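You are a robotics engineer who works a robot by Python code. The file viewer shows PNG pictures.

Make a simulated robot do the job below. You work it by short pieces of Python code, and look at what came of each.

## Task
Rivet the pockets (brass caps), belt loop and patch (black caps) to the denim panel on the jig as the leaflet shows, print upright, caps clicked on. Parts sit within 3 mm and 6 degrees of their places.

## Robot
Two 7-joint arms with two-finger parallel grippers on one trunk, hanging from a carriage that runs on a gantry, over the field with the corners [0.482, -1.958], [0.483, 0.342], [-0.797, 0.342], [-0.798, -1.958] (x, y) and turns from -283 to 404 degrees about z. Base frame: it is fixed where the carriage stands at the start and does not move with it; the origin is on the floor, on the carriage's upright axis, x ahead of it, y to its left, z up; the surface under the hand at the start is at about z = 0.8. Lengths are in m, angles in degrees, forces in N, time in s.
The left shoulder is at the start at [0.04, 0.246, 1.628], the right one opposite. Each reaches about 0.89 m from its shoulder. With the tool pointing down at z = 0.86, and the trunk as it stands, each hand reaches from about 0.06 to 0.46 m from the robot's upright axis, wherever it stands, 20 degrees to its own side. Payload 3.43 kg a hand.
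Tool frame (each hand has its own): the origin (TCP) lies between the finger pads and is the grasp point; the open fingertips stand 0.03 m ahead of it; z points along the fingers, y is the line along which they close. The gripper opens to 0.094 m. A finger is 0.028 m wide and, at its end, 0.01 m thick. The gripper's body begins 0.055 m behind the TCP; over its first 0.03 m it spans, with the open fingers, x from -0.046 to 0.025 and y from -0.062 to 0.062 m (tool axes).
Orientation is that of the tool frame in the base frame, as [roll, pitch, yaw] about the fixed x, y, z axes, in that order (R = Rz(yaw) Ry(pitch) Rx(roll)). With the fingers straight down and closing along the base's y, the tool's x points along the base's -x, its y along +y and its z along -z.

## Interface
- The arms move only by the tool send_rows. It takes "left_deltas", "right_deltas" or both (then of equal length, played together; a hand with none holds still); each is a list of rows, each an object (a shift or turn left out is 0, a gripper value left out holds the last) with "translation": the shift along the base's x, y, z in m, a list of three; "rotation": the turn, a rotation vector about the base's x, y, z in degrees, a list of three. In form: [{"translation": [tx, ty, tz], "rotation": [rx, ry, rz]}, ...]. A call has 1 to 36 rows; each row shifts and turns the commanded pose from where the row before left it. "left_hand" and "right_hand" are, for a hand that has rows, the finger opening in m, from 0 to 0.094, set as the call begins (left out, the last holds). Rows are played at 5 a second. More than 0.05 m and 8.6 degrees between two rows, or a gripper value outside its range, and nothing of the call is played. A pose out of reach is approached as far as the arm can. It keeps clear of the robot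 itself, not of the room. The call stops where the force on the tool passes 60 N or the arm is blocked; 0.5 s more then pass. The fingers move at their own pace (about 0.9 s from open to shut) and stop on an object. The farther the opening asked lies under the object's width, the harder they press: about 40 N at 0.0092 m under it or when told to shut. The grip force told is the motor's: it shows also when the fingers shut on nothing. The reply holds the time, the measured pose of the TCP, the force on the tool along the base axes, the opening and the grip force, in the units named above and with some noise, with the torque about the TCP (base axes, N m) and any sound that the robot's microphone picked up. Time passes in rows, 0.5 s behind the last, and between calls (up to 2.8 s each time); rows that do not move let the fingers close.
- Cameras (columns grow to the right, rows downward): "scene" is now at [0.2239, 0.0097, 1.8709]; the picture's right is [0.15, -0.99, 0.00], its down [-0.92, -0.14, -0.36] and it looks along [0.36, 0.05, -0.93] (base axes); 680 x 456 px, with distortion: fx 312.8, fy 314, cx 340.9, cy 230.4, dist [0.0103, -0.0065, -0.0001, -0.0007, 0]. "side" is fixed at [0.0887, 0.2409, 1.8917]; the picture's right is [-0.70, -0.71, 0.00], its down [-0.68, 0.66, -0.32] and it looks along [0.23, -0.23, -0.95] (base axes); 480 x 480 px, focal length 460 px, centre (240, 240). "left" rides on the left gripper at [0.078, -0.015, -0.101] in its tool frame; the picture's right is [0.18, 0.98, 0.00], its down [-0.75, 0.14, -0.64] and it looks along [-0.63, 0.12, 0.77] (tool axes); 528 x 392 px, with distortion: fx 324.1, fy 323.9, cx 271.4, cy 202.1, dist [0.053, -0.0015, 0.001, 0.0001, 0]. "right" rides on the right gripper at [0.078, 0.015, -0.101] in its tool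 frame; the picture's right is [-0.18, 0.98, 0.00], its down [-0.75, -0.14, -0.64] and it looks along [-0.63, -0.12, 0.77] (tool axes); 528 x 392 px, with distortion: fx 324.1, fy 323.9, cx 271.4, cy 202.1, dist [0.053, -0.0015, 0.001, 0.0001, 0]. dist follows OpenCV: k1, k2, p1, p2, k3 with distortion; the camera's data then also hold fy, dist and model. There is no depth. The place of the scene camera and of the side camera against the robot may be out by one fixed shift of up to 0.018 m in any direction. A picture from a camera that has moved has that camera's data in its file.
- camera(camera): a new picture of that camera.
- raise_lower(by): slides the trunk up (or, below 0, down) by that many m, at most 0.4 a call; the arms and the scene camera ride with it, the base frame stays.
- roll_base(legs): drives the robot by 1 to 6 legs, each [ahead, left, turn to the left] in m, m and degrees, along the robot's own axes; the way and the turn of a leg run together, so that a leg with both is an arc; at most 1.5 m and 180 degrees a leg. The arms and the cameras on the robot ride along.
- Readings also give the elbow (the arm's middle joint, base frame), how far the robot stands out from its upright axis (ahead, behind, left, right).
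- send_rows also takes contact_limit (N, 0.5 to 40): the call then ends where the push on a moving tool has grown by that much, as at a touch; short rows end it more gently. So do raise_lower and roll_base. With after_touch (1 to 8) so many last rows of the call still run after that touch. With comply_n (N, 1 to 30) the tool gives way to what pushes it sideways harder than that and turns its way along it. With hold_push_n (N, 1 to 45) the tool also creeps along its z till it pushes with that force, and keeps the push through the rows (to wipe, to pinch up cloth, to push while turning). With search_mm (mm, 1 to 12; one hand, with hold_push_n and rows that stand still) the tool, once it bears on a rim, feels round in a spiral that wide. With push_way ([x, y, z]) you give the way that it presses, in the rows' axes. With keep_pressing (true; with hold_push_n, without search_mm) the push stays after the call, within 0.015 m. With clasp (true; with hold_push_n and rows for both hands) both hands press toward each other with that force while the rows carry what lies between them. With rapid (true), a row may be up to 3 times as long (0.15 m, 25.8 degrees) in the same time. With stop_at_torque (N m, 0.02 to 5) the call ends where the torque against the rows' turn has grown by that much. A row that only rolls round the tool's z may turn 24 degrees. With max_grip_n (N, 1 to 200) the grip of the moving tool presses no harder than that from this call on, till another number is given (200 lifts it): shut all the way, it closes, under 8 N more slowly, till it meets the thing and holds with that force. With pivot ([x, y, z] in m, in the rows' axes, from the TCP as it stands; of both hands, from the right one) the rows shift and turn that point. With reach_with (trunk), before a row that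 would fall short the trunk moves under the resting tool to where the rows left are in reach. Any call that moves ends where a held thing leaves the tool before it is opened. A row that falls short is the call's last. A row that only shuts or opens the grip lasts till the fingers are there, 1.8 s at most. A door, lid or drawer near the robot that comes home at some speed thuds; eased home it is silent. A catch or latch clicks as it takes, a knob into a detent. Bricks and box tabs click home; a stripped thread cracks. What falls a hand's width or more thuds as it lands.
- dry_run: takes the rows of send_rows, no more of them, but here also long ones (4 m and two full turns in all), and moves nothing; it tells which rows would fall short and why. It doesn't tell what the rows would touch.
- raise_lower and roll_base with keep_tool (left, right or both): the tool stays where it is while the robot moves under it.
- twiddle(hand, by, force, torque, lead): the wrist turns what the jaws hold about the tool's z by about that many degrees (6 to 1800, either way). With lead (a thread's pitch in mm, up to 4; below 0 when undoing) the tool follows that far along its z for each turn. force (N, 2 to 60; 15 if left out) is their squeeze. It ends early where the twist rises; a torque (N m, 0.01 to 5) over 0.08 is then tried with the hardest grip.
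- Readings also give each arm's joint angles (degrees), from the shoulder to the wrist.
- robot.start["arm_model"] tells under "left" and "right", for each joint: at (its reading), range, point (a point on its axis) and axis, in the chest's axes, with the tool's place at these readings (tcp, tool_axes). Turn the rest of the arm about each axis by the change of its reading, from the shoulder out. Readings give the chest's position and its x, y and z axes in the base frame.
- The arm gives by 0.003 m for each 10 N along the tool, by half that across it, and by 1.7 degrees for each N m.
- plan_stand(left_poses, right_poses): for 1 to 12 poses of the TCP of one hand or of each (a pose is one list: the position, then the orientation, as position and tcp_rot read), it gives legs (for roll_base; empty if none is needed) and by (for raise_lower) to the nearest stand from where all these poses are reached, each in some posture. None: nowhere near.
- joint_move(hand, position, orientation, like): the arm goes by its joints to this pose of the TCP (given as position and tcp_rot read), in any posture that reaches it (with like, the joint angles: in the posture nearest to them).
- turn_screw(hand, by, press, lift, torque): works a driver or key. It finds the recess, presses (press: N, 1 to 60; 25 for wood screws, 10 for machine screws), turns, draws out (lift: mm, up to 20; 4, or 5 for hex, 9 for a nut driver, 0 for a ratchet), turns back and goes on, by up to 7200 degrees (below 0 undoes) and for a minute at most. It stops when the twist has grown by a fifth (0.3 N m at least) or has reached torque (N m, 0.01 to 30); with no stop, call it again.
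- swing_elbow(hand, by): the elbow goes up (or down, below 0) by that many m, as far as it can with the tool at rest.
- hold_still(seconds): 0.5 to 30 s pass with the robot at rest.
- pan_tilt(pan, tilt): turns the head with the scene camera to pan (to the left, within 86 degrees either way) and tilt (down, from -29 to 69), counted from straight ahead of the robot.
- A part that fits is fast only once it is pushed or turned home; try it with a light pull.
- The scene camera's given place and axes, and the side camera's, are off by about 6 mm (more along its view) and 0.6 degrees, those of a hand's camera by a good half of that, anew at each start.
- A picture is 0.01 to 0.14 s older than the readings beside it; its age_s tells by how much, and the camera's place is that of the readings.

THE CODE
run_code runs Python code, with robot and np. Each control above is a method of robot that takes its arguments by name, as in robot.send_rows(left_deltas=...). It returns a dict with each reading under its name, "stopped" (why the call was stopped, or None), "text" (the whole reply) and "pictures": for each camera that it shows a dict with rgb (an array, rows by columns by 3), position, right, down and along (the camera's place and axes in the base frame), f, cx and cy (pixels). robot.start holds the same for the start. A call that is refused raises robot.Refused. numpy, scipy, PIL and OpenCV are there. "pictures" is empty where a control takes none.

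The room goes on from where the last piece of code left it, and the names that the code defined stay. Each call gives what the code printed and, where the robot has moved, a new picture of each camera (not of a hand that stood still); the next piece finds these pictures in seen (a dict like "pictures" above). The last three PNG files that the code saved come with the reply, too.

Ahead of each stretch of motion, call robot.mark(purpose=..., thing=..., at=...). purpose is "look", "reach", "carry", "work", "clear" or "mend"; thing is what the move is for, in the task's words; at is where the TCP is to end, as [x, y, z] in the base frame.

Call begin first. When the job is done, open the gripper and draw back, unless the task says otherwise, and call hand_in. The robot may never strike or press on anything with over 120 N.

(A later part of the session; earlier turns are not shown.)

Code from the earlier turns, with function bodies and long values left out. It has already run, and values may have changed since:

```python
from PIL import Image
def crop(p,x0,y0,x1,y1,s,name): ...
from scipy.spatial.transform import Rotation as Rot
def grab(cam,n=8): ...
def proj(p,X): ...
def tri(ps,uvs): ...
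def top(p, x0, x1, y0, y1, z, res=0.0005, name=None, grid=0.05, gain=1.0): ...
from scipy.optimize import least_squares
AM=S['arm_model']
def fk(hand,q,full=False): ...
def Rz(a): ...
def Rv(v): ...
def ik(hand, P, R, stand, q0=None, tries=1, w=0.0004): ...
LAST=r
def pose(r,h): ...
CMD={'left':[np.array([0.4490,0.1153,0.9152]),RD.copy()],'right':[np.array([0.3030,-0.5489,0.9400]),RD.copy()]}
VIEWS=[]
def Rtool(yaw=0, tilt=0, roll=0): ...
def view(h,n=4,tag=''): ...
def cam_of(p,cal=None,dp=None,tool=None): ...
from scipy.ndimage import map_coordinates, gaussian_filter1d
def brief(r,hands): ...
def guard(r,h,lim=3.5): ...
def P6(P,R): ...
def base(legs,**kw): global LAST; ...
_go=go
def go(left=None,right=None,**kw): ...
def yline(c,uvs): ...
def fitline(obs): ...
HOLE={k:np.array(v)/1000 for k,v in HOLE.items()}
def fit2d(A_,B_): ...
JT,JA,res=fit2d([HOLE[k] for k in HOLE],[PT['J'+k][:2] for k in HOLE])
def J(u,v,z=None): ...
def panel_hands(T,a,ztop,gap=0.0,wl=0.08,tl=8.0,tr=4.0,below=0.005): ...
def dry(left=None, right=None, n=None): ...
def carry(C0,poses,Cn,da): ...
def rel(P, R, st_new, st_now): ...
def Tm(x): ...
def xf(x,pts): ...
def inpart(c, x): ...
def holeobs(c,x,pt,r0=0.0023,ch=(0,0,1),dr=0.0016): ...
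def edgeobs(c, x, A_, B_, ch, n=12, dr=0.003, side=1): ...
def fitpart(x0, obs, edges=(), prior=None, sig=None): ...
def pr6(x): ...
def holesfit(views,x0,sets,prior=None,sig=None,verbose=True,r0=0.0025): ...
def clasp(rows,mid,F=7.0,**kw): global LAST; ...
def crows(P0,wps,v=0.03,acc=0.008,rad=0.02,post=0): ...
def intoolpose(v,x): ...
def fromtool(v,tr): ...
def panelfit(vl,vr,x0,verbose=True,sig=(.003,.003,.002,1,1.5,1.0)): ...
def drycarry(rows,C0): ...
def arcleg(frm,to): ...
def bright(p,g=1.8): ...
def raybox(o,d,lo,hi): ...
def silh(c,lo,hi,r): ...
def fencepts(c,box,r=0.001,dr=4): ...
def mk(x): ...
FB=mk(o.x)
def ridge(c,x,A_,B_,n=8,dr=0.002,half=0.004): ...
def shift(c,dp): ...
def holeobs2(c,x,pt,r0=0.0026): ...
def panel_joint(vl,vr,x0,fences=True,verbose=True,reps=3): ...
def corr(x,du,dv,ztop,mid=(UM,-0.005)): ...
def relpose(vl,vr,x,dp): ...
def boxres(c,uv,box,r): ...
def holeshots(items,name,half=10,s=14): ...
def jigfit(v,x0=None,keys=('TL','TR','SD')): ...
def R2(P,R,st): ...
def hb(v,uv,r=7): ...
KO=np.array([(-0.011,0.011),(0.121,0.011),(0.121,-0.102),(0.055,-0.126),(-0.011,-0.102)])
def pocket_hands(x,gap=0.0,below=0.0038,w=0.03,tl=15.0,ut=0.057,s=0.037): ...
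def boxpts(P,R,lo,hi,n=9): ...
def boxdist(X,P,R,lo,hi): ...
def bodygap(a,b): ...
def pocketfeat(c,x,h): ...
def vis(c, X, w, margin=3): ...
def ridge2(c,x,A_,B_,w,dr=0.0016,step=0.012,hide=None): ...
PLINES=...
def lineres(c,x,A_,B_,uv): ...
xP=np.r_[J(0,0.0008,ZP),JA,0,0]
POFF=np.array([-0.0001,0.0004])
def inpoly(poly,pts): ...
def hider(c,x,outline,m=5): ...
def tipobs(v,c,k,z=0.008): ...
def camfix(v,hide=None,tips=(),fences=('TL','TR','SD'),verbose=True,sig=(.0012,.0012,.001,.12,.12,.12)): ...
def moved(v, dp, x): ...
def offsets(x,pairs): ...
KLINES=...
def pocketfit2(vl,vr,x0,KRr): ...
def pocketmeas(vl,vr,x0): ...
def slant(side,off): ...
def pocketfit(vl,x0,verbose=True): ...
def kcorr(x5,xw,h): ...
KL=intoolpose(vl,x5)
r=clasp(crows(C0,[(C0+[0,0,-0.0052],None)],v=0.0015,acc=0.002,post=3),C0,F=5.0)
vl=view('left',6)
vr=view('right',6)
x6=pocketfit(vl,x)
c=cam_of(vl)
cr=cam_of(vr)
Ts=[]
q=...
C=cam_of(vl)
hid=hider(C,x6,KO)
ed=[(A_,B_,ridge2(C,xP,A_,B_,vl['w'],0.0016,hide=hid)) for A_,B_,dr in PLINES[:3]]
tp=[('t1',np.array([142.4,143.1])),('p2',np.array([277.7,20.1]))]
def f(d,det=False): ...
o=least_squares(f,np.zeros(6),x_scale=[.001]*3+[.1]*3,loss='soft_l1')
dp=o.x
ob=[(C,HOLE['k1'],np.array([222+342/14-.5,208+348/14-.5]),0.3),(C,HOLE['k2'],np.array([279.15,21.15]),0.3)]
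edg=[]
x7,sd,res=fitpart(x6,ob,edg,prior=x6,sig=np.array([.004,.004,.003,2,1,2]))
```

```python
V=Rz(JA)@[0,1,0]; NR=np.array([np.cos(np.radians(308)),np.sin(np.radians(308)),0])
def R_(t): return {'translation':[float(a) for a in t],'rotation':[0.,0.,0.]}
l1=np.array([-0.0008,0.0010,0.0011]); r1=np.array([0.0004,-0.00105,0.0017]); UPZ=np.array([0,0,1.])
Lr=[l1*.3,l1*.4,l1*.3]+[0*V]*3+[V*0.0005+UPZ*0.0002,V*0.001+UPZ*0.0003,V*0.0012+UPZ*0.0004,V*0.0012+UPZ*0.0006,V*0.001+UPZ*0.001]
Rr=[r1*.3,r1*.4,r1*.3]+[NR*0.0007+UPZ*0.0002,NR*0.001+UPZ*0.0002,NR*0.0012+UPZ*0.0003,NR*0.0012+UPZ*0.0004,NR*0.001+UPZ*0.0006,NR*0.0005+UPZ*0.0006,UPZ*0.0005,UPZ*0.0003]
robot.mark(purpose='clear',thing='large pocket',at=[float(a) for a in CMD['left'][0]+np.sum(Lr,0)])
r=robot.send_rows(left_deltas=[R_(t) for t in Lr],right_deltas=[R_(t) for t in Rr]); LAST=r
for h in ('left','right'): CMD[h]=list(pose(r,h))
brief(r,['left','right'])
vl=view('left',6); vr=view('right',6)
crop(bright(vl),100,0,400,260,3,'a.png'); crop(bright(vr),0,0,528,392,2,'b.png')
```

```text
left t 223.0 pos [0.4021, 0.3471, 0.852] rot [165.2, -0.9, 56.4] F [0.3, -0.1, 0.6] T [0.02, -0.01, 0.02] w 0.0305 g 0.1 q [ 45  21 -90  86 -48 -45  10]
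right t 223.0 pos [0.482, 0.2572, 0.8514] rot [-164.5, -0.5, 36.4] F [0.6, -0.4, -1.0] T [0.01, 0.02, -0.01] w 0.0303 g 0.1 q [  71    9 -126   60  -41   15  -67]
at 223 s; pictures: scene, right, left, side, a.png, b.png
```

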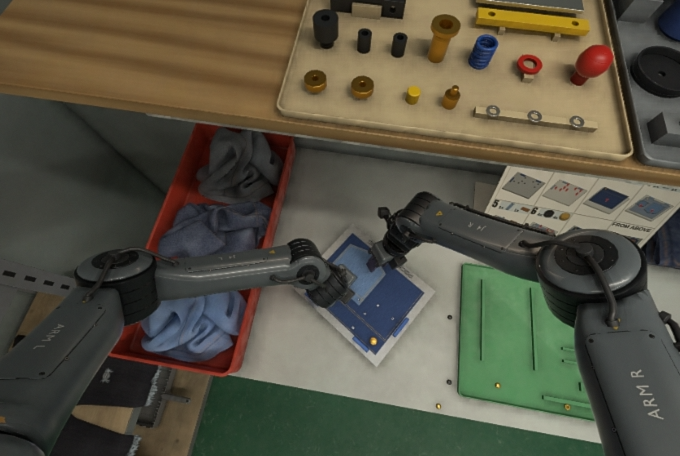

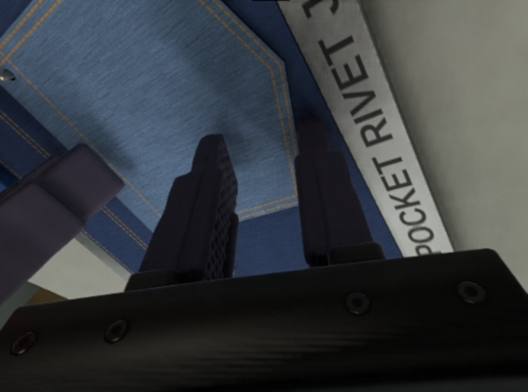

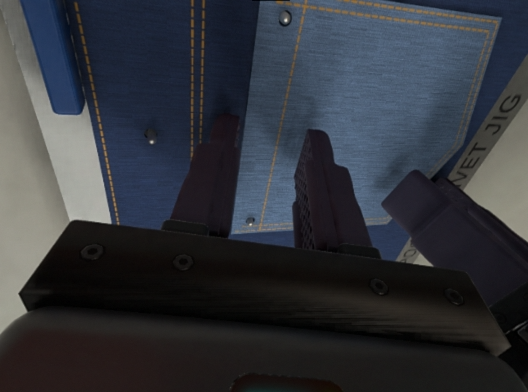

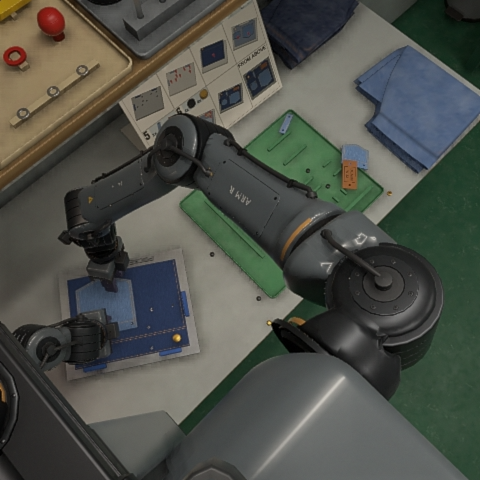

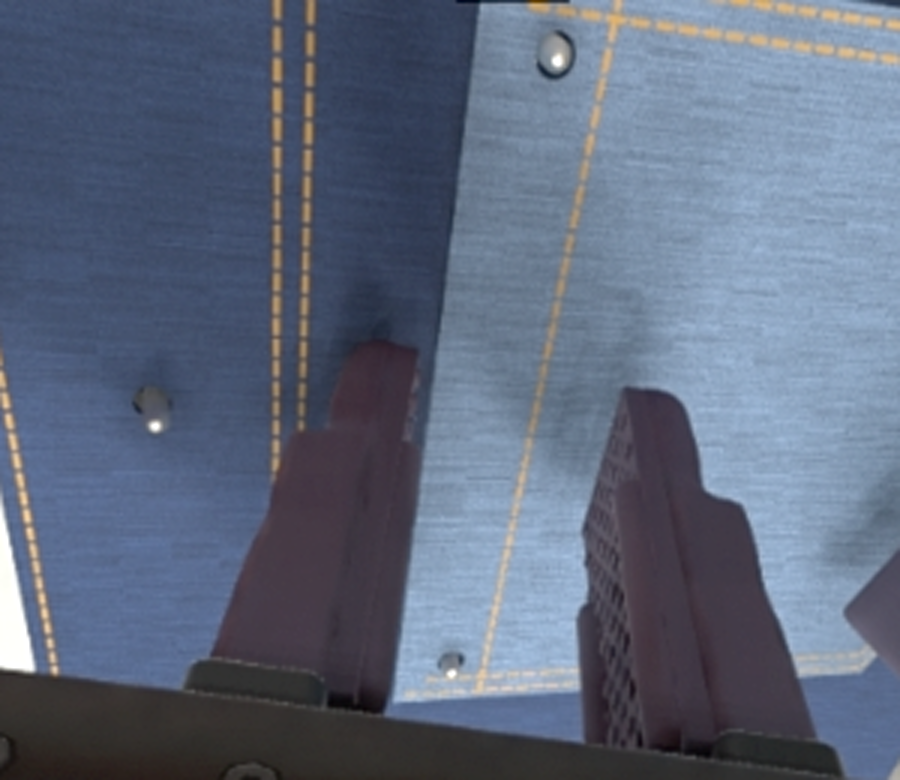

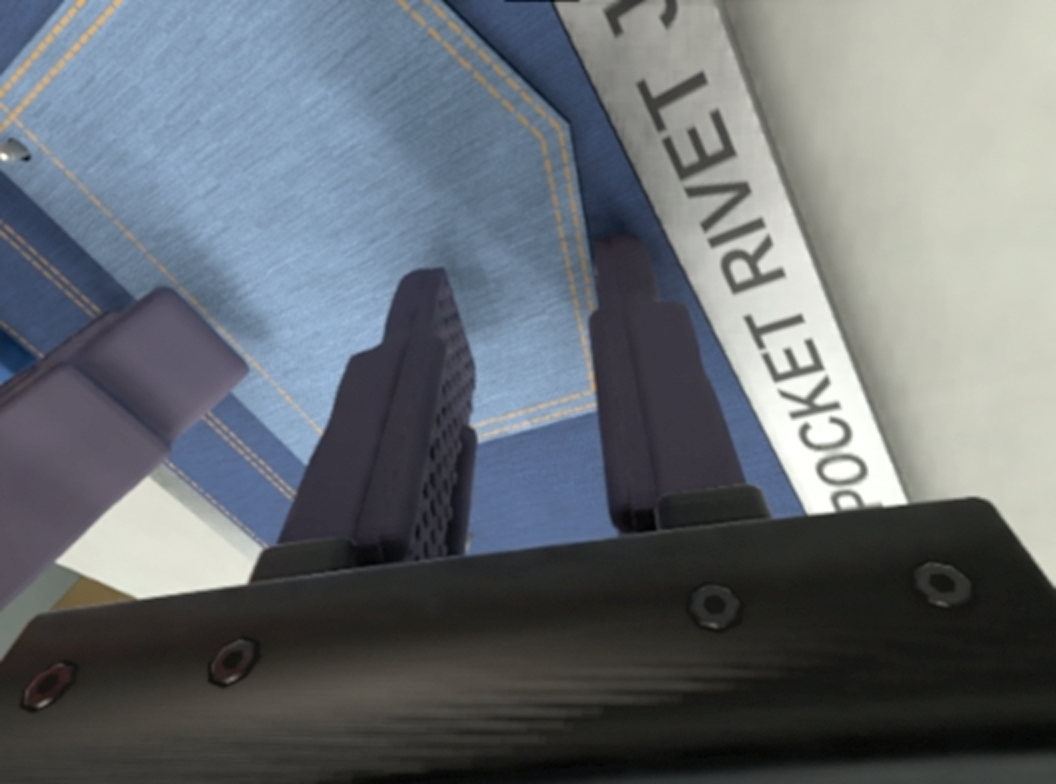

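```python
Xp=np.array([0.295,-0.38,0.812]); L=[]
for v in VIEWS:
    c=cam_of(v); d=np.linalg.norm(c['position']-Xp); 
    if (Xp-c['position'])@c['along']<0.05: continue
    pts=np.array([[0.28,-0.346,0.814],[0.31,-0.41,0.808]])
    ok=vis(c,pts,v['w'])
    if ok.any(): L.append(v['id']); print(v['id'],v['hand'],round(d,3),c['position'].round(3),ok,proj(c,pts).round())
```

```text
44 left 0.211 [ 0.151 -0.339  0.96 ] [ True  True] [[511. 112.]
 [443. 216.]]
45 left 0.197 [ 0.153 -0.339  0.942] [False  True] [[533. 130.]
 [454. 237.]]
73 left 0.349 [ 0.512 -0.197  1.015] [ True False] [[ 49. 188.]
 [113. 239.]]
74 right 0.274 [ 0.224 -0.185  0.991] [ True  True] [[ 70. 151.]
 [ 41. 208.]]
76 right 0.144 [ 0.308 -0.412  0.952] [ True False] [[466.  86.]
 [359. -92.]]
78 right 0.144 [ 0.308 -0.412  0.952] [ True False] [[467.  86.]
 [359. -92.]]
79 left 0.27 [ 0.516 -0.425  0.961] [ True  True] [[466. 190.]
 [498.  97.]]
80 right 0.139 [ 0.29  -0.405  0.948] [ True False] [[436.  96.]
 [321. -78.]]
81 left 0.262 [ 0.515 -0.427  0.946] [ True  True] [[478. 204.]
 [515. 110.]]
82 right 0.125 [ 0.291 -0.408  0.934] [ True False] [[443. 119.]
 [318. -67.]]
83 left 0.257 [ 0.511 -0.426  0.945] [ True  True] [[479. 205.]
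 [517. 108.]]
84 right 0.124 [ 0.294 -0.408  0.933] [ True False] [[450. 119.]
 [324. -70.]]
85 left 0.272 [ 0.511 -0.428  0.97 ] [ True  True] [[458. 185.]
 [490.  93.]]
86 right 0.146 [ 0.293 -0.41   0.955] [ True False] [[445.  90.]
 [336. -78.]]
87 left 0.244 [ 0.386 -0.231  0.982] [ True False] [[129. 214.]
 [218. 240.]]
at 223 s; pictures: none, as the robot has not moved
```

```python
ims=[top(bright(cam_of(VIEWS[i])),0.225,0.365,-0.46,-0.30,0.813,0.00033,None,0.02) for i in (44,74,76,79,73,87)]
Image.fromarray(np.vstack([np.hstack(ims[:3]),np.hstack(ims[3:])])).save('a.png')
crop(bright(VIEWS[76]),330,0,528,200,5,'b.png'); crop(bright(VIEWS[44]),380,50,528,290,4,'c.png')
```

```text
at 223 s; pictures: a.png, b.png, c.png
```

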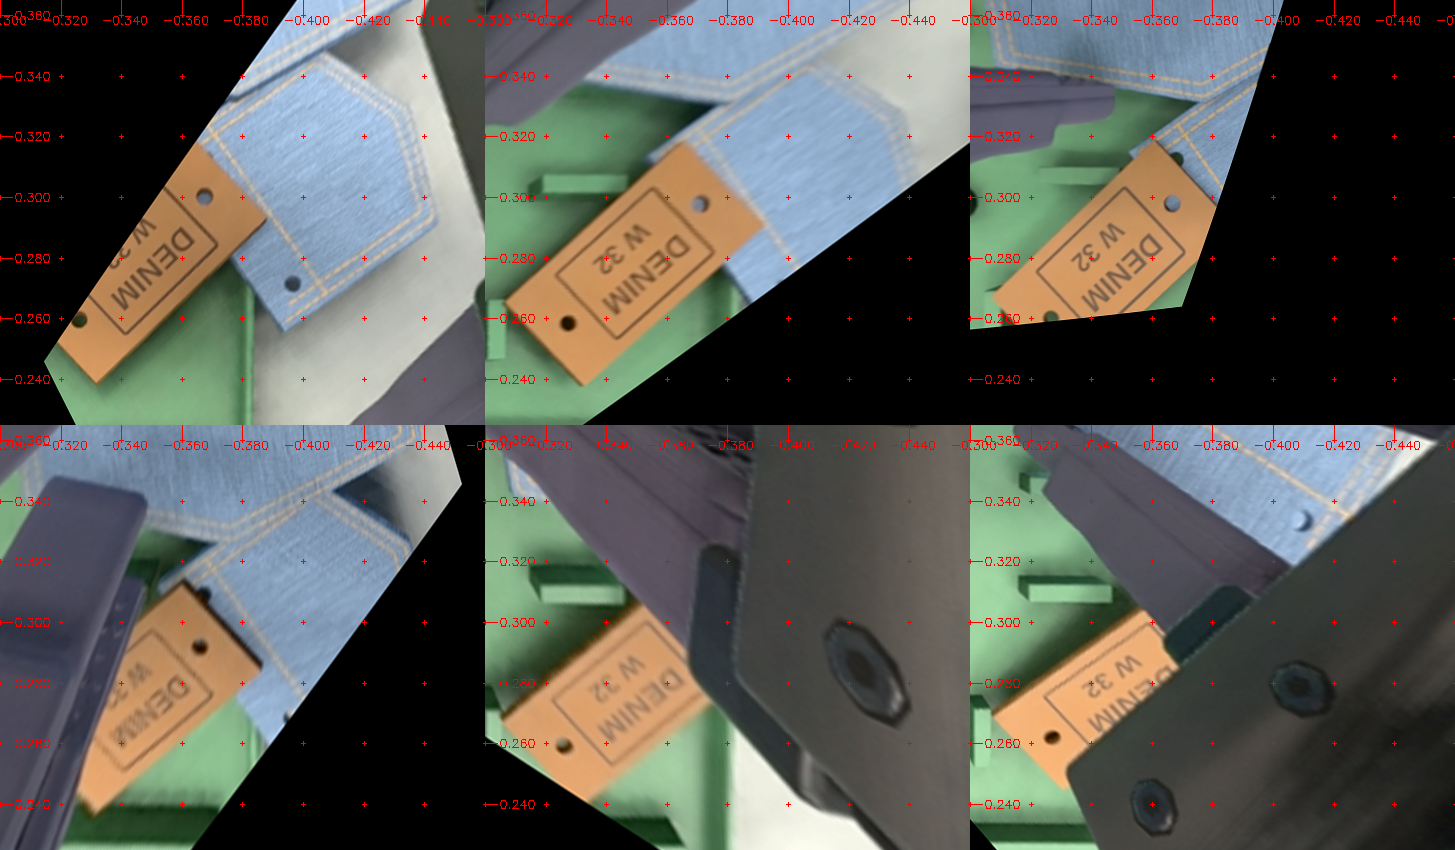

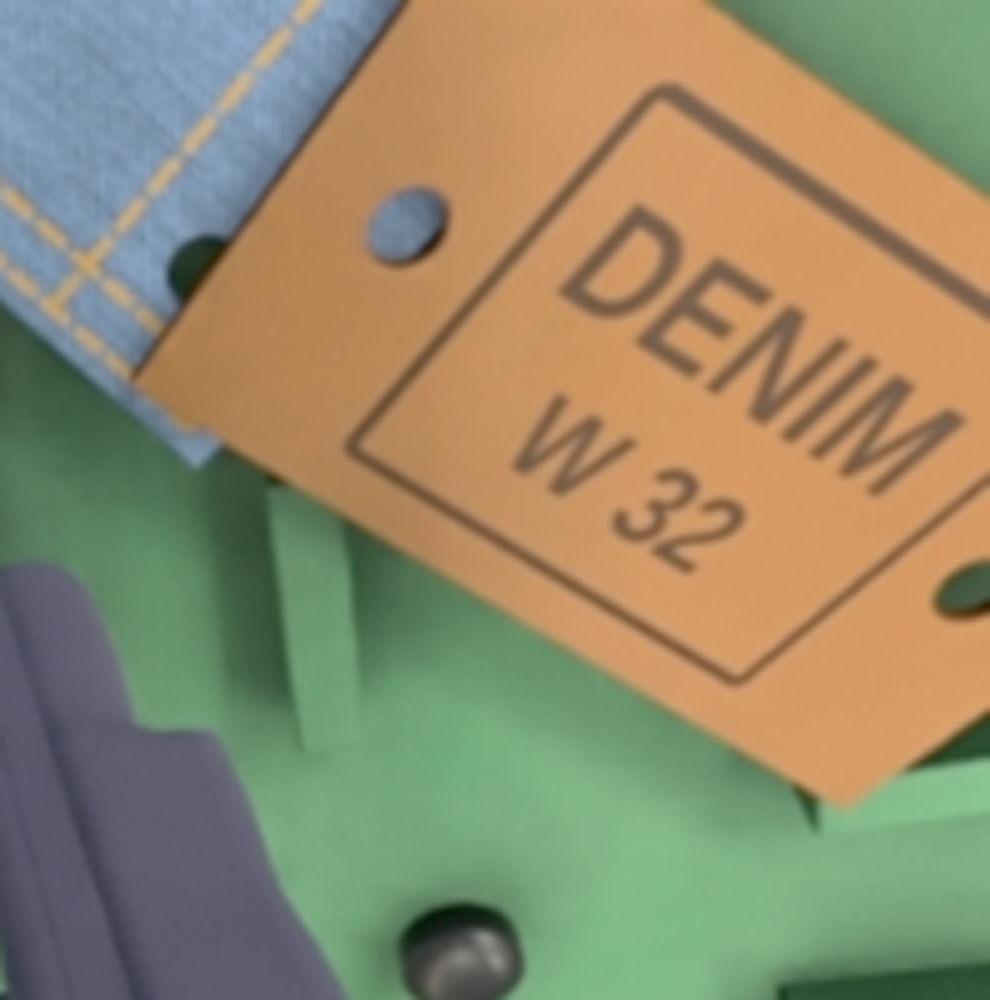

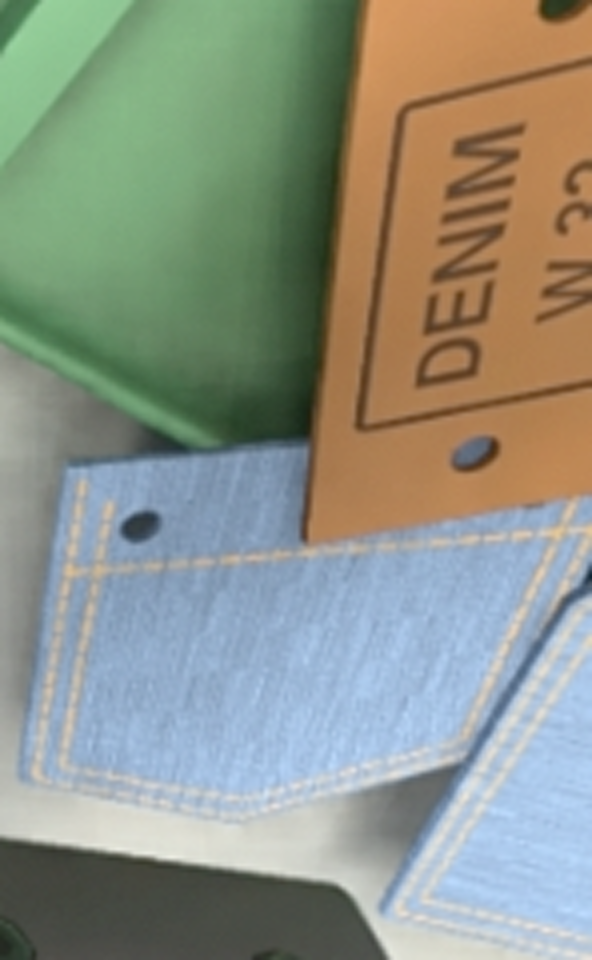

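```python
ST0=np.array(LAST['robot x, y, heading']); ST1=np.array([0.0125,-0.29,0.0])
PL,RL=CMD['left']; PR,RR=CMD['right']
wl=[(PL+[0,0,0.04],RL),(np.array([0.32,0.45,0.98]),Rtool(-55))]
Pr1,Rr1=rel(np.array([0.28,-0.346,0.93]),Rtool(44.5),ST1,ST0)
wr=[(PR+[0,0,0.04],RR),(Pr1,Rr1)]
print(_go(left=wl,right=wr,dry=True,v=0.04))
print(dry(left=wl,right=wr+[rel(np.array([0.28,-0.346,0.842]),Rtool(44.5),ST1,ST0)][:0]))
print(robot.plan_stand(left_poses=[P6(*rel(np.array([0.305,-0.40,0.835]),Rtool(-55),ST1,ST0))] if 'P6' in globals() else None))
```

```text
every row is in reach
every row is in reach
{'stopped': None, 'text': 'legs: []\nby: -0.1', 'legs': [], 'by': -0.1, 'pictures': {}}
at 223 s; pictures: scene, side
```

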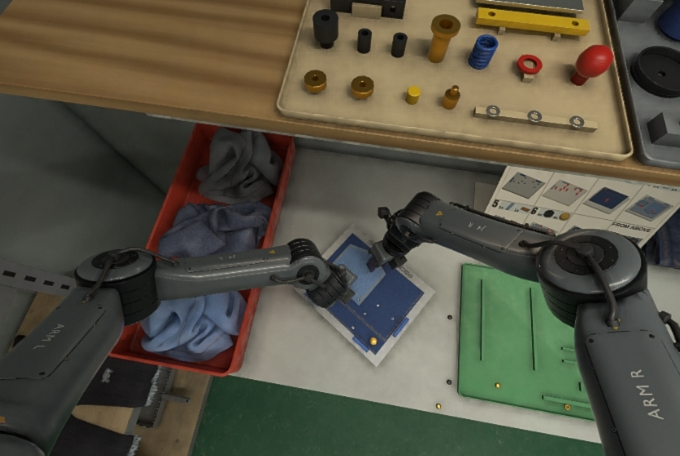

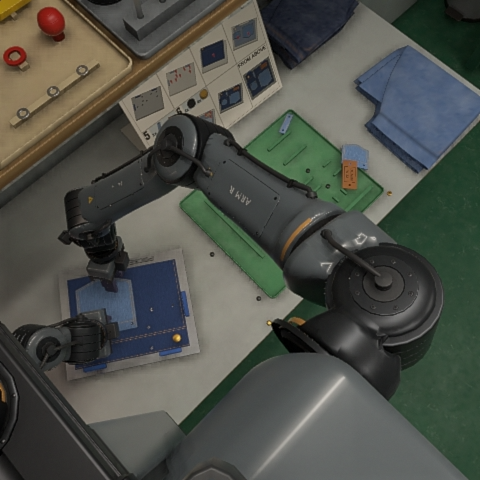

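```python
for y in (-0.33,-0.36,-0.40):
  for x in (0.0125,0.03):
    S=np.array([x,y,0.0])
    print(x,y,robot.plan_stand(left_poses=[P6(*rel(np.array([0.305,-0.40,z]),Rtool(-55),S,ST0)) for z in (0.832,0.9)],right_poses=[P6(*rel(np.array([0.28,-0.346,z]),Rtool(44.5),S,ST0)) for z in (0.84,0.92)])['text'].replace('\n',' '))
```

```text
0.0125 -0.33 legs: [] by: -0.1
0.03 -0.33 legs: [] by: 0.0
0.0125 -0.36 legs: [] by: 0.0
0.03 -0.36 legs: [] by: 0.0
0.0125 -0.4 legs: [[0.0684, 0.0211, 0.0]] by: 0.0
0.03 -0.4 legs: [] by: 0.0
at 223 s; pictures: scene, side
```

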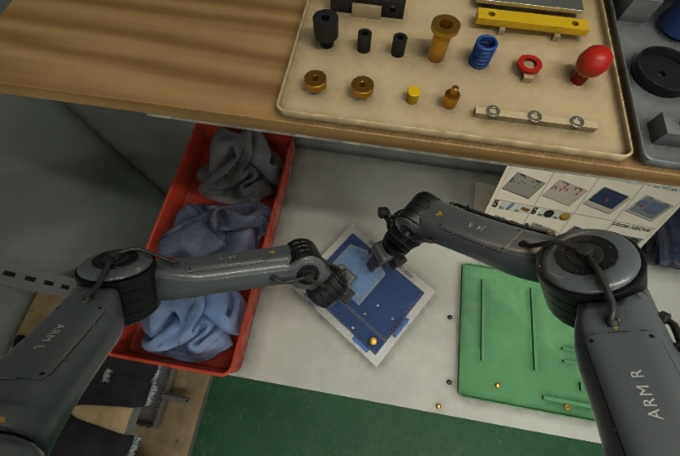

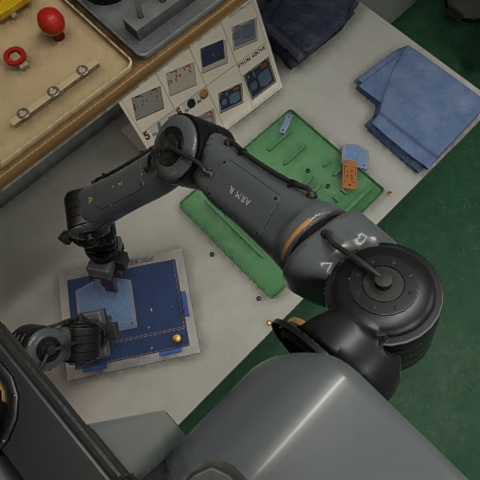

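```python
qL=np.array(LAST['left_joint angles']); qR=np.array(LAST['right_joint angles']); print(np.array(AM['left']['range']).T,np.array(AM['right']['range']).T, LAST['chest position'])
for S in [(0.03,-0.36,0,1.43),(0.03,-0.36,0,1.38),(0.03,-0.36,0,1.33),(0.0,-0.36,0,1.36),(-0.03,-0.36,0,1.36),(0.03,-0.33,0,1.36)]:
    print(S)
    for h,P,R,q0 in (('left',[0.305,-0.40,0.835],Rtool(-55),qL),('right',[0.28,-0.346,0.84],Rtool(44.5),qR)):
        q,e,m=ik(h,P,R,S,q0); p_,T_,pts=fk(h,q,True); print('   ',h,q.round(),round(e,4),round(m),(pts[3]+[S[0],S[1],S[3]]).round(2))
```

```text
[[ -66.  -23. -147.    2.  -84. -115. -172.]
 [ 170.  147.  147.  144.   84.  115.  172.]] [[ -66.  -23. -147.    2.  -84. -115. -172.]
 [ 170.  147.  147.  144.   84.  115.  172.]] [0.0107, 0.3209, 1.4313]
(0.03, -0.36, 0, 1.43)
    left [ 12.   4. -53.  80. -63. -77.  60.] 0.0 21 [ 0.16 -0.12  1.1 ]
    right [ 42.   9. -97.  86. -69. -46. 117.] 0.0 15 [ 0.3  -0.63  1.18]
(0.03, -0.36, 0, 1.38)
    left [  54.    3. -103.   88.  -73.  -35.  119.] 0.0 11 [ 0.34 -0.12  1.18]
    right [  56.    7. -107.   96.  -72.  -36.  134.] 0.0 12 [ 0.35 -0.62  1.18]
(0.03, -0.36, 0, 1.33)
    left [  66.    1. -110.   97.  -73.  -26.  131.] 0.0 11 [ 0.38 -0.14  1.18]
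    right [  67.    4. -112.  105.  -73.  -28.  146.] 0.0 11 [ 0.38 -0.6   1.19]
(0.0, -0.36, 0, 1.36)
    left [  57.    4. -101.   87.  -75.  -32.  118.] 0.0 9 [ 0.32 -0.12  1.17]
    right [  61.    7. -108.   96.  -72.  -31.  135.] 0.0 12 [ 0.33 -0.62  1.19]
(-0.03, -0.36, 0, 1.36)
    left [ 57.   4. -98.  82. -75. -31. 112.] 0.0 9 [ 0.29 -0.12  1.17]
    right [  60.    8. -103.   92.  -73.  -30.  128.] 0.0 11 [ 0.3  -0.62  1.18]
(0.03, -0.33, 0, 1.36)
    left [  58.   -2. -105.   87.  -74.  -31.  123.] 0.0 10 [ 0.35 -0.13  1.17]
    right [  60.   11. -109.  104.  -73.  -35.  138.] 0.0 11 [ 0.36 -0.61  1.18]
at 223 s; pictures: none, as the robot has not moved
```

```python
ST1=np.array([0.025,-0.36,0.0])
wl=[(PL+[0,0,0.04],RL),(np.array([0.35,0.465,0.98]),Rtool(-55))]
wr=[(PR+[0,0,0.04],RR),rel(np.array([0.29,-0.37,0.94]),Rtool(44.5),ST1,ST0)]
robot.mark(purpose='clear',thing='large pocket',at=[0.35,0.465,0.98])
r=go(left=wl,right=wr,v=0.04); guard(r,'left'); guard(r,'right'); print(r['left_elbow'],r['right_elbow'],r['chest position'])
assert r['left_elbow'][0]<0.40 and r['right_elbow'][0]<0.40
vjs=grab('side',8); vjs['cam']='side'
robot.mark(purpose='reach',thing='patch',at=[0.28,-0.346,0.842])
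r=base([arcleg(np.array(LAST['robot x, y, heading']),ST1)])
vr=view('right',6); vl=view('left',6)
top(bright(cam_of(vr)),0.225,0.365,-0.46,-0.29,0.814,0.0002,'a.png',0.02)
crop(bright(vjs),50,230,210,390,5,'b.png')
```

```text
left t 228.9 pos [0.3497, 0.4642, 0.9801] rot [180.0, 0.1, 124.8] F [0.5, -0.1, 0.0] T [0.02, -0.01, 0.02] w 0.0305 g 0.1 q [  68   36 -100  114  -76  -26  111]
right t 228.9 pos [0.2761, 0.3085, 0.9403] rot [179.9, -0.2, -135.3] F [0.5, 0.1, -0.3] T [0.02, -0.01, 0.01] w 0.0303 g 0.1 q [  68    9 -113  107  -71  -28  143]
[0.3167, 0.739, 1.3171] [0.3612, 0.0499, 1.2976] [0.0107, 0.3209, 1.4318]
left t 233.0 pos [0.3609, -0.2337, 0.9809] rot [-180.0, 0.2, 124.1] F [0.3, 0.1, -0.3] T [-0.03, -0.01, -0.04] w 0.0305 g 0.1 q [  68   36 -100  114  -76  -26  111]
right t 233.0 pos [0.2858, -0.3867, 0.9416] rot [180.0, -0.1, -136.0] F [0.5, 0.3, -0.2] T [0.02, 0.02, 0.0] w 0.0303 g 0.1 q [  68    9 -113  107  -71  -28  143]
[0.0223, -0.3718, -0.5] [0.0207, -0.3728, 1.4324]
at 233 s; pictures: scene, right, left, side, a.png, b.png
```

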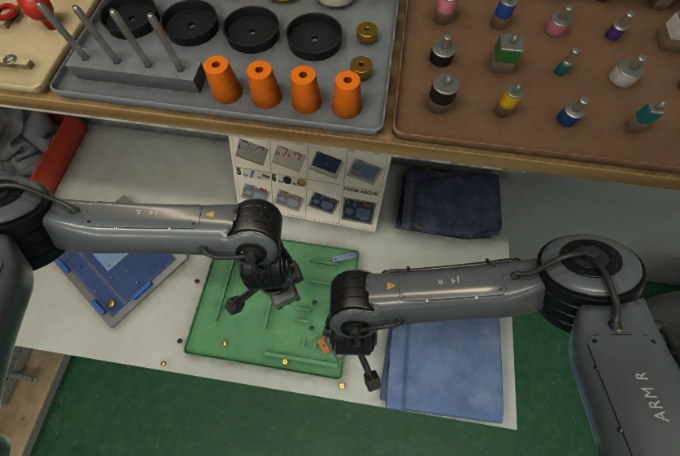

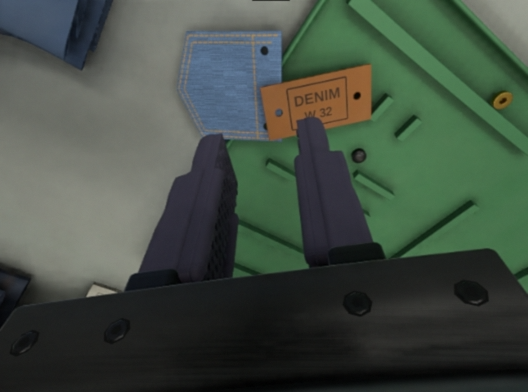

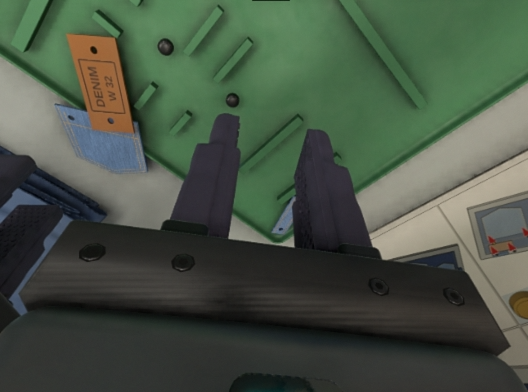

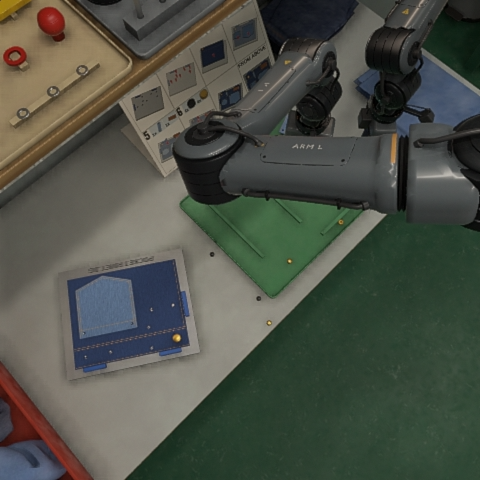

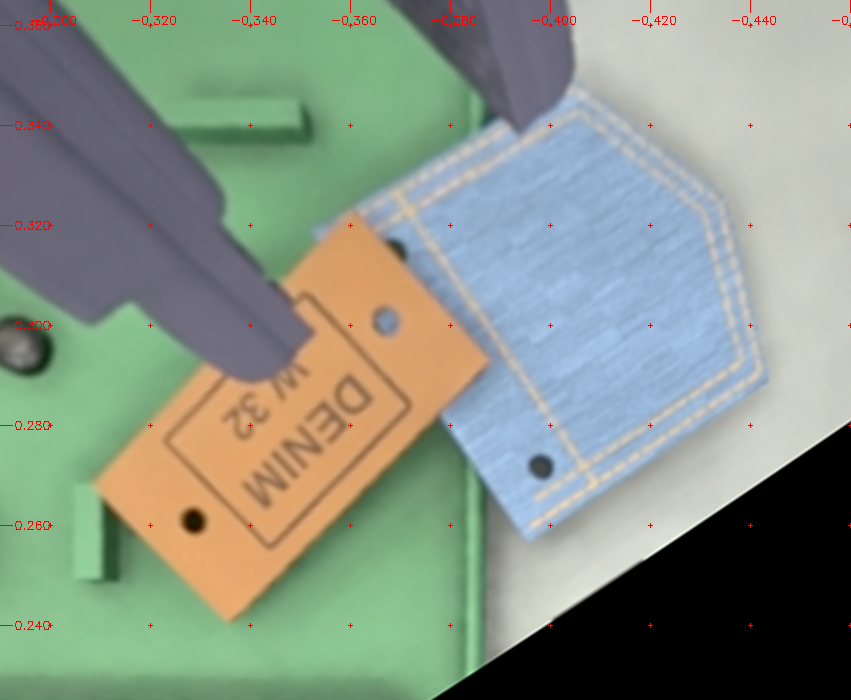

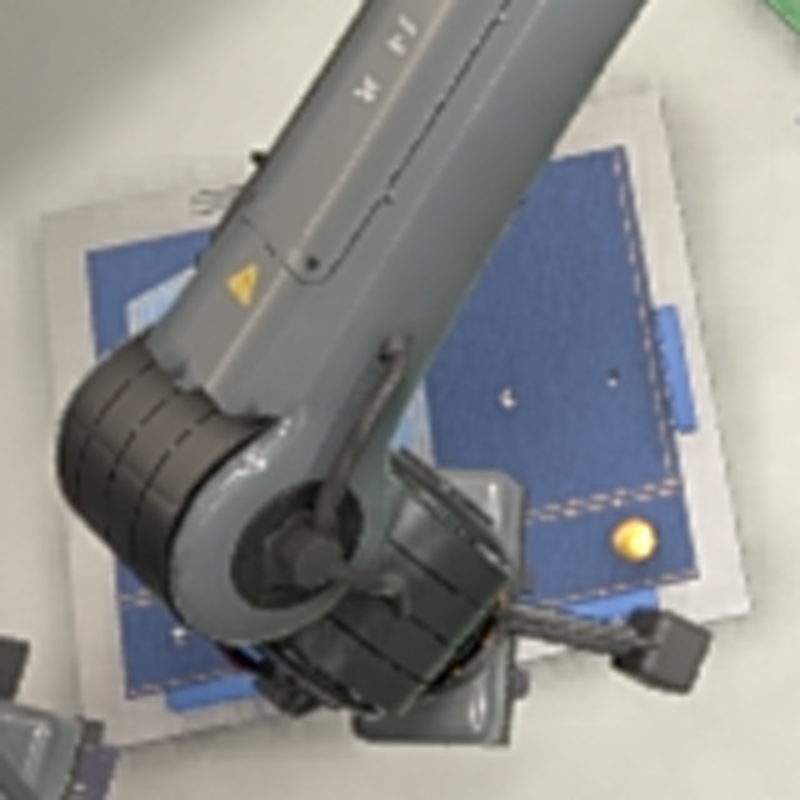

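```python
vrA,vlA=vr,vl
crop(bright(vr),170,20,380,150,6,'a.png'); crop(bright(vl),45,25,160,180,7,'b.png')
```

```text
at 233 s; pictures: a.png, b.png
```

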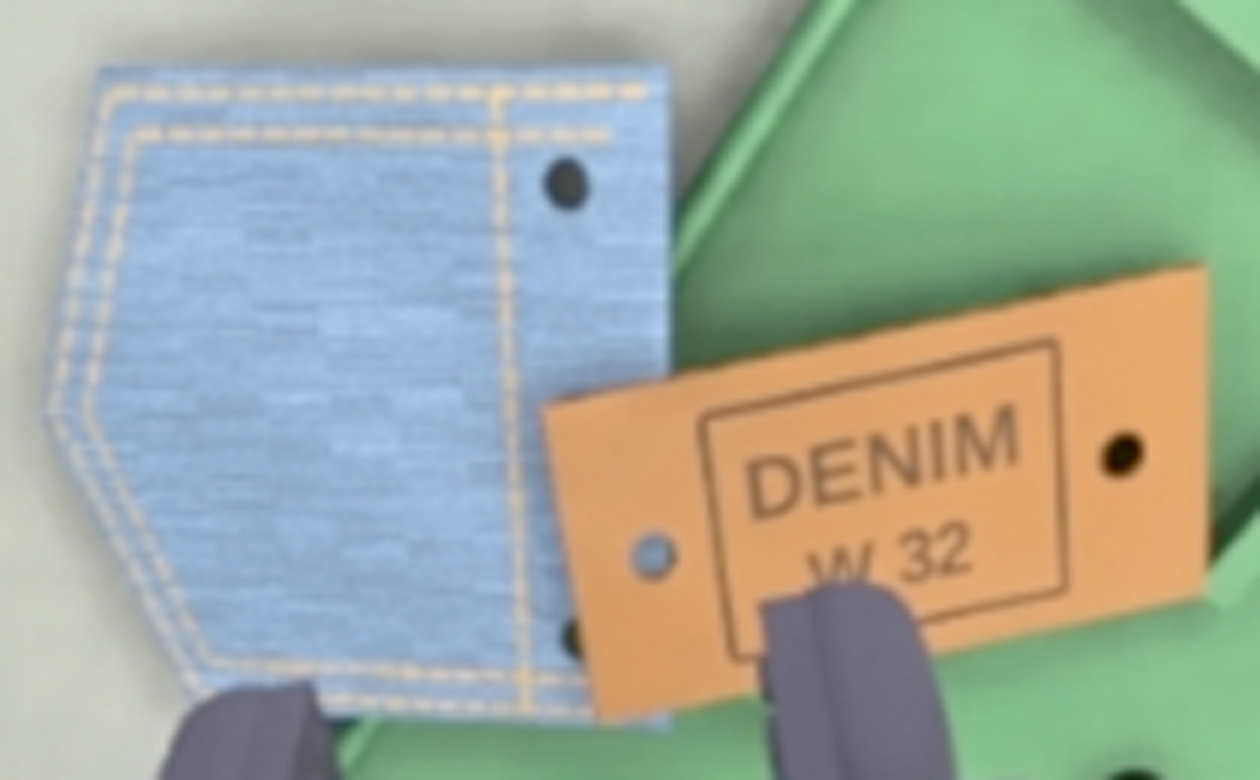

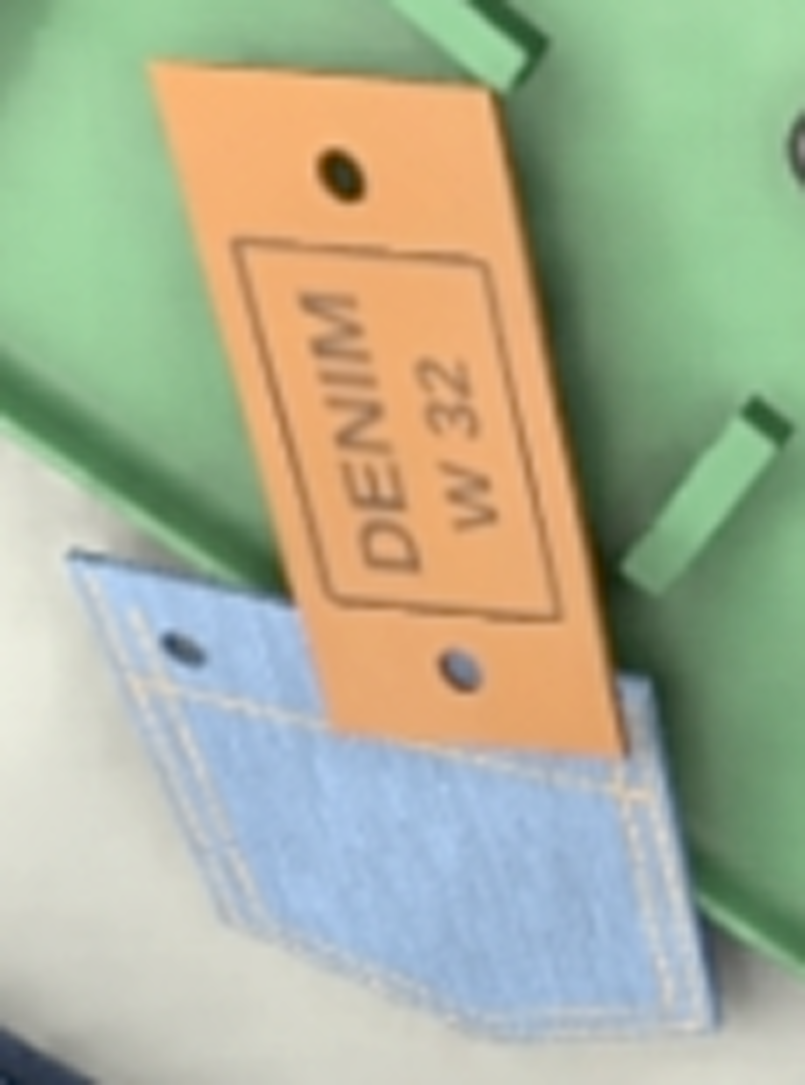

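```python
A_=lambda x,y:np.array([170+(x+.5)/6-.5,20+(y+.5)/6-.5]); B_=lambda x,y:np.array([45+(x+.5)/7-.5,25+(y+.5)/7-.5])
cr,cl=cam_of(vrA),cam_of(vlA)
FT={'hD':(A_(654,556),B_(461,669)),'hM':(A_(1122,455),B_(342,176)),'cDt':(A_(542,404),B_(330,735)),'cDb':(A_(598,724),B_(623,757)),'cMt':(A_(1209,264),B_(148,62)),'cMb':(A_(1207,596),B_(492,91)),
 'fDt':(A_(702,416),B_(330,602)),'fMt':(A_(1056,341),B_(235,241)),'fMb':(A_(1065,591),B_(487,262)),'fDb':(A_(736,661),B_(559,617)),
 'q_h2':(A_(567,184),B_(184,649)),'q_tr':(A_(671,67),B_(68,557)),'q_tl':(A_(673,731),B_(652,681)),'q_br':(A_(98,68),B_(220,920)),'q_tip':(A_(42,416),B_(476,1040)),'q_s1':(A_(499,134),B_(165,690)),'q_s2':(A_(526,680),B_(624,793)),
 'q_i1':(A_(133,137),B_(264,914)),'q_i2':(A_(90,416),B_(475,1012)),'q_i3':(A_(210,662),B_(669,1016))}
T3={}
for k,(a,b) in FT.items():
    X,e=tri([cr,cl],[a,b]); T3[k]=X; print(k,X.round(4),e)
for a,b in (('hD','hM'),('cDt','cMt'),('cDb','cMb'),('cDt','cDb'),('cMt','cMb'),('fDt','fMt'),('fDt','fDb'),('q_tr','q_tl'),('q_tr','q_br'),('q_s1','q_s2')): print(a,b,round(np.linalg.norm(T3[a]-T3[b])*1000,1))
```

```text
hD [ 0.2973 -0.3686  0.8206] [array([ 1.2, -0.9]), array([0.7, 1.1])]
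hM [ 0.2602 -0.3276  0.8125] [array([ 1.3, -0.9]), array([1. , 1.3])]
cDt [ 0.2898 -0.3889  0.8205] [array([ 1. , -0.8]), array([0.6, 0.8])]
cDb [ 0.3175 -0.3631  0.8241] [array([ 1.2, -1. ]), array([0.7, 1.2])]
cMt [ 0.2399 -0.3331  0.8092] [array([ 1.2, -0.8]), array([1. , 1.1])]
cMb [ 0.2675 -0.3072  0.8132] [array([ 1. , -0.6]), array([0.8, 1.1])]
fDt [ 0.2816 -0.3729  0.8186] [array([ 1. , -0.8]), array([0.6, 0.9])]
fMt [ 0.2547 -0.3429  0.8124] [array([ 1.2, -0.9]), array([0.9, 1.1])]
fMb [ 0.2758 -0.3231  0.8154] [array([ 1.1, -0.7]), array([0.8, 1.1])]
fDb [ 0.3025 -0.353   0.8214] [array([ 1.2, -0.9]), array([0.8, 1.2])]
q_h2 [ 0.2712 -0.3975  0.8116] [array([ 1.3, -1.1]), array([0.8, 1.1])]
q_tr [ 0.2561 -0.3947  0.8122] [array([ 1. , -0.8]), array([0.7, 0.8])]
q_tl [ 0.3149 -0.3535  0.8202] [array([ 1.3, -1. ]), array([0.7, 1.3])]
q_br [ 0.2914 -0.4441  0.8019] [array([ 1.7, -1.5]), array([0.8, 1.3])]
q_tip [ 0.3272 -0.4343  0.8065] [array([ 2. , -1.6]), array([0.8, 1.6])]
q_s1 [ 0.2715 -0.406   0.8102] [array([ 1.1, -0.9]), array([0.7, 0.9])]
q_s2 [ 0.3203 -0.372   0.818 ] [array([ 1. , -0.8]), array([0.5, 0.9])]
q_i1 [ 0.2953 -0.4382  0.8024] [array([ 1.6, -1.4]), array([0.8, 1.3])]
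q_i2 [ 0.3245 -0.4298  0.8062] [array([ 1.7, -1.4]), array([0.7, 1.4])]
q_i3 [ 0.3434 -0.405   0.8117] [array([ 0.6, -0.5]), array([0.3, 0.6])]
hD hM 55.9
cDt cMt 75.7
cDb cMb 75.7
cDt cDb 38.1
cMt cMb 38.1
fDt fMt 40.8
fDt fDb 28.9
q_tr q_tl 72.2
q_tr q_br 61.6
q_s1 q_s2 59.9
at 233 s; pictures: none, as the robot has not moved
```

```python
def rigid(M,X):
    M=np.array(M,float); M=np.c_[M,np.zeros(len(M))] if M.shape[1]==2 else M; X=np.array(X); m0,x0=M.mean(0),X.mean(0)
    R=Rot.align_vectors(X-x0,M-m0)[0].as_matrix(); t=x0-R@m0; return topose(t,R)
def topose(t,R):
    o=least_squares(lambda e:Rot.from_matrix((Rz(e[0])@Rv([e[1],e[2],0])).T@R).as_rotvec(),[np.degrees(np.arctan2(R[1,0],R[0,0])),0,0]); return np.r_[t,o.x]
def fromtool(v,tr):
    c=cam_of(v); return topose(c['P']+c['R']@tr[0],c['R']@tr[1])
PM={'hD':(-.028,0),'hM':(.028,0),'cDt':(-.038,.019),'cDb':(-.038,-.019),'cMt':(.038,.019),'cMb':(.038,-.019),'fDt':(-.0204,.0145),'fMt':(.0204,.0145),'fMb':(.0204,-.0145),'fDb':(-.0204,-.0145)}
xT=rigid([PM[k] for k in PM],[T3[k] for k in PM]); print(pr6(xT)); t_,R__=Tm(xT)
for k in PM: print(k,np.round(R__.T@(T3[k]-t_)*1000,1))
def prof(c,x,S,nrm,ch,dr,along=None,half=0.001):
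    q=inpart(c,x); g=c['rgb'].astype(float)@np.array(ch,float); rr=np.arange(-dr,dr,0.00005); pr=0; d=np.array([-nrm[1],nrm[0]]); os_=np.linspace(-half,half,7)
    for o in os_:
        uv=proj(q,np.c_[S+d*o+rr[:,None]*nrm,0*rr]); pr=pr+map_coordinates(g,[uv[:,1],uv[:,0]],order=1,mode='nearest')
    return rr,pr/len(os_)
def segobs(c,x,A,B,kind,ch,w,dr=0.0015,n=8,thr=None,half=0.0015,hide=None):
    # kind 'edge': ch rises to the left of A->B; 'ridge': ch peaks on the line
    A=np.array(A,float);B=np.array(B,float); d=(B-A)/np.linalg.norm(B-A); nrm=np.array([-d[1],d[0]]); out=[]
    for s in np.linspace(0,1,n):
        S=A+(B-A)*s; pts=xf(x,np.array([S,S+nrm*dr,S-nrm*dr,S+d*half,S-d*half]))
        if not vis(c,pts,w,1).all() or (hide is not None and hide(pts).any()): continue
        rr,pr=prof(c,x,S,nrm,ch,dr,half=half)
        if kind=='edge': p=gaussian_filter1d(pr,4,order=1,mode='nearest'); ok=p.max()>(thr or 0.5)
        else: p=gaussian_filter1d(pr,4,mode='nearest'); ok=p.max()-max(p[0],p[-1])>(thr or 10)
        i=np.argmax(p)
        if ok and 2<i<len(rr)-3: out.append(np.r_[S+rr[i]*nrm,0])
    out=np.array(out).reshape(-1,3); return (proj(inpart(c,x),out) if len(out) else np.zeros((0,2))),out
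TE=[((-.034,-.019),(.034,-.019)),((.038,-.016),(.038,.016)),((.034,.019),(-.034,.019)),((-.038,.016),(-.038,-.016))]
TF=[((-.018,-.0145),(.018,-.0145)),((.0204,-.012),(.0204,.012)),((.018,.0145),(-.018,.0145)),((-.0204,.012),(-.0204,-.012))]
def partfit(v,x0,holes,edges,ridges,ech,rch,hch,sig,drs=(0.0025,0.0015,0.001),verbose=True,hide=None,r0=0.0026,esig=0.0003,c=None):
    c=c or cam_of(v); x=np.array(x0,float); pri=x.copy()
    for dr in drs:
        ed=[];ob=[]
        for A,B in edges:
            uv,E=segobs(c,x,A,B,'edge',ech,v['w'],dr,hide=hide)
            if len(uv): ed.append((c,np.array(A),np.array(B),uv,esig))
        for A,B in ridges:
            uv,E=segobs(c,x,A,B,'ridge',rch,v['w'],min(dr,0.0018),hide=hide,half=0.003)
            if len(uv): ed.append((c,np.array(A),np.array(B),uv,0.00015))
        if dr<0.002:
            for h in holes:
                if vis(c,xf(x,h),v['w'],7)[0] and not (hide is not None and hide(xf(x,h))[0]):
                    uv,rr,ql=holeobs(c,x,h,r0=r0,ch=hch,dr=0.001)
                    if ql>0.5 and abs(rr-r0)<0.0006: ob.append((c,h,uv,0.4))
        x,sd,res=fitpart(x,ob,ed,prior=pri,sig=np.array(sig))
    if verbose: print(pr6(x),'sd',np.round(sd*[1e3,1e3,1e3,1,1,1],2),'holes',len(ob),'lines',[(len(e[3]),round(float(np.mean(lineres(c,x,e[1],e[2],e[3])))*1000,2)) for e in ed],'rms %.2f'%np.sqrt(np.mean(res**2)))
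    return x
def patchfit(v,x0,sig=(.004,.004,.004,3,2,2),**kw): return partfit(v,x0,[np.array(PM['hD']),np.array(PM['hM'])],TE,TF,(1,0,-0.3),(-1,-0.5,0),(1,0,-0.5),sig,**kw)
xTr=patchfit(vrA,xT); xTl=patchfit(vlA,xT)
print(FB)
```

```text
[0.2787 -0.3480 0.8168 | 132.41 -5.77 8.50]
hD [-28.   -0.1  -0.3]
hM [27.9  0.1 -0.2]
cDt [-38.   19.2   0.1]
cDb [-37.8 -18.9  -0.2]
cMt [37.7 19.  -0.1]
cMb [ 37.9 -19.1   0.1]
fDt [-20.5  14.5   0.2]
fMt [20.3 14.4  0.1]
fMb [ 20.4 -14.6   0.2]
fDb [-20.1 -14.5   0.2]
[0.2797 -0.3483 0.8167 | 132.74 -6.14 8.62] sd [0.15 0.17 0.52 0.19 0.47 0.53] holes 2 lines [(5, 0.03), (8, 0.14), (8, -0.17), (8, 0.04), (3, 0.02), (8, -0.07), (8, 0.06), (8, -0.03)] rms 0.50
[0.2776 -0.3484 0.8157 | 132.70 -5.93 8.42] sd [0.07 0.34 0.54 0.19 0.26 0.37] holes 2 lines [(8, -0.24), (8, -0.05), (8, 0.03), (8, 0.16), (8, 0.07), (8, 0.0), (8, 0.0), (8, -0.05)] rms 0.68
{'TL': [np.float64(-0.0024793703226662564), np.float64(0.10115543321422206), 0, np.float64(0.0473593961308737), np.float64(0.1108197900970322), np.float64(0.012114811233181007)], 'TR': [np.float64(0.16698111423239573), np.float64(0.10105545850562243), 0, np.float64(0.2168198806859357), np.float64(0.11071981538843258), np.float64(0.012114811233181007)], 'SD': [np.float64(-0.033845844205167674), np.float64(-0.024862524201944347), 0, np.float64(-0.024181487322357538), np.float64(0.03498745230555679), np.float64(0.012114811233181007)]}
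at 233 s; pictures: none, as the robot has not moved
```

```python
SW=np.array([[0,1,0],[1,0,0],[0,0,-1.]])
def gripT(x,g,h=0):
    t,R=Tm(x); return t+R@(np.array(g,float)+[0,0,h]),R@SW
GT=(0,0.012,0.0273); x=xTr.copy(); x[4:]=-5.9,8.5
P1,R1=gripT(x,GT,0.045); P2,_=gripT(x,GT,0.018); print(P2,R1)
print(dry(right=[(P1,R1),gripT(x,GT)]))
robot.mark(purpose='reach',thing='patch',at=[float(a) for a in gripT(x,GT)[0]])
r=go(right=[(P1,R1),(P2,R1)],rw=0.083,v=0.025,acc=0.008,post=1); guard(r,'right')
vr=view('right',6); xT2=patchfit(vr,x); crop(bright(vr),0,0,528,392,2,'a.png')
def intl(v,x): 
    t,R=intoolpose(v,x); return np.round(t*1000,2),np.round(np.degrees(Rot.from_matrix(R@SW).as_rotvec()),2)
print(intl(vr,xT2))
```

```text
[ 0.26306602 -0.35475641  0.86002374] [[-0.72533978 -0.66568151  0.17535772]
 [-0.68072993  0.73150375 -0.0388462 ]
 [-0.10241563 -0.14754794 -0.9837381 ]]
every row is in reach
right t 234.7 pos [0.2634, -0.3562, 0.8586] rot [-171.5, 5.9, -136.7] F [0.0, -0.3, -0.2] T [-0.02, -0.02, -0.04] w 0.0827 g 0.1 q [  59   -2 -122   93  -65  -42  145]
[0.2785 -0.3487 0.8165 | 132.67 -5.95 8.33] sd [0.14 0.08 0.19 0.21 0.25 0.31] holes 2 lines [(8, 0.08), (8, 0.08), (8, -0.36), (8, 0.05), (8, -0.02), (8, -0.04), (8, 0.09), (8, -0.03)] rms 0.66
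(array([-12.01,   1.36,  43.98]), array([-0.17, -0.02,  0.15]))
at 235 s; pictures: scene, right, side, a.png
```

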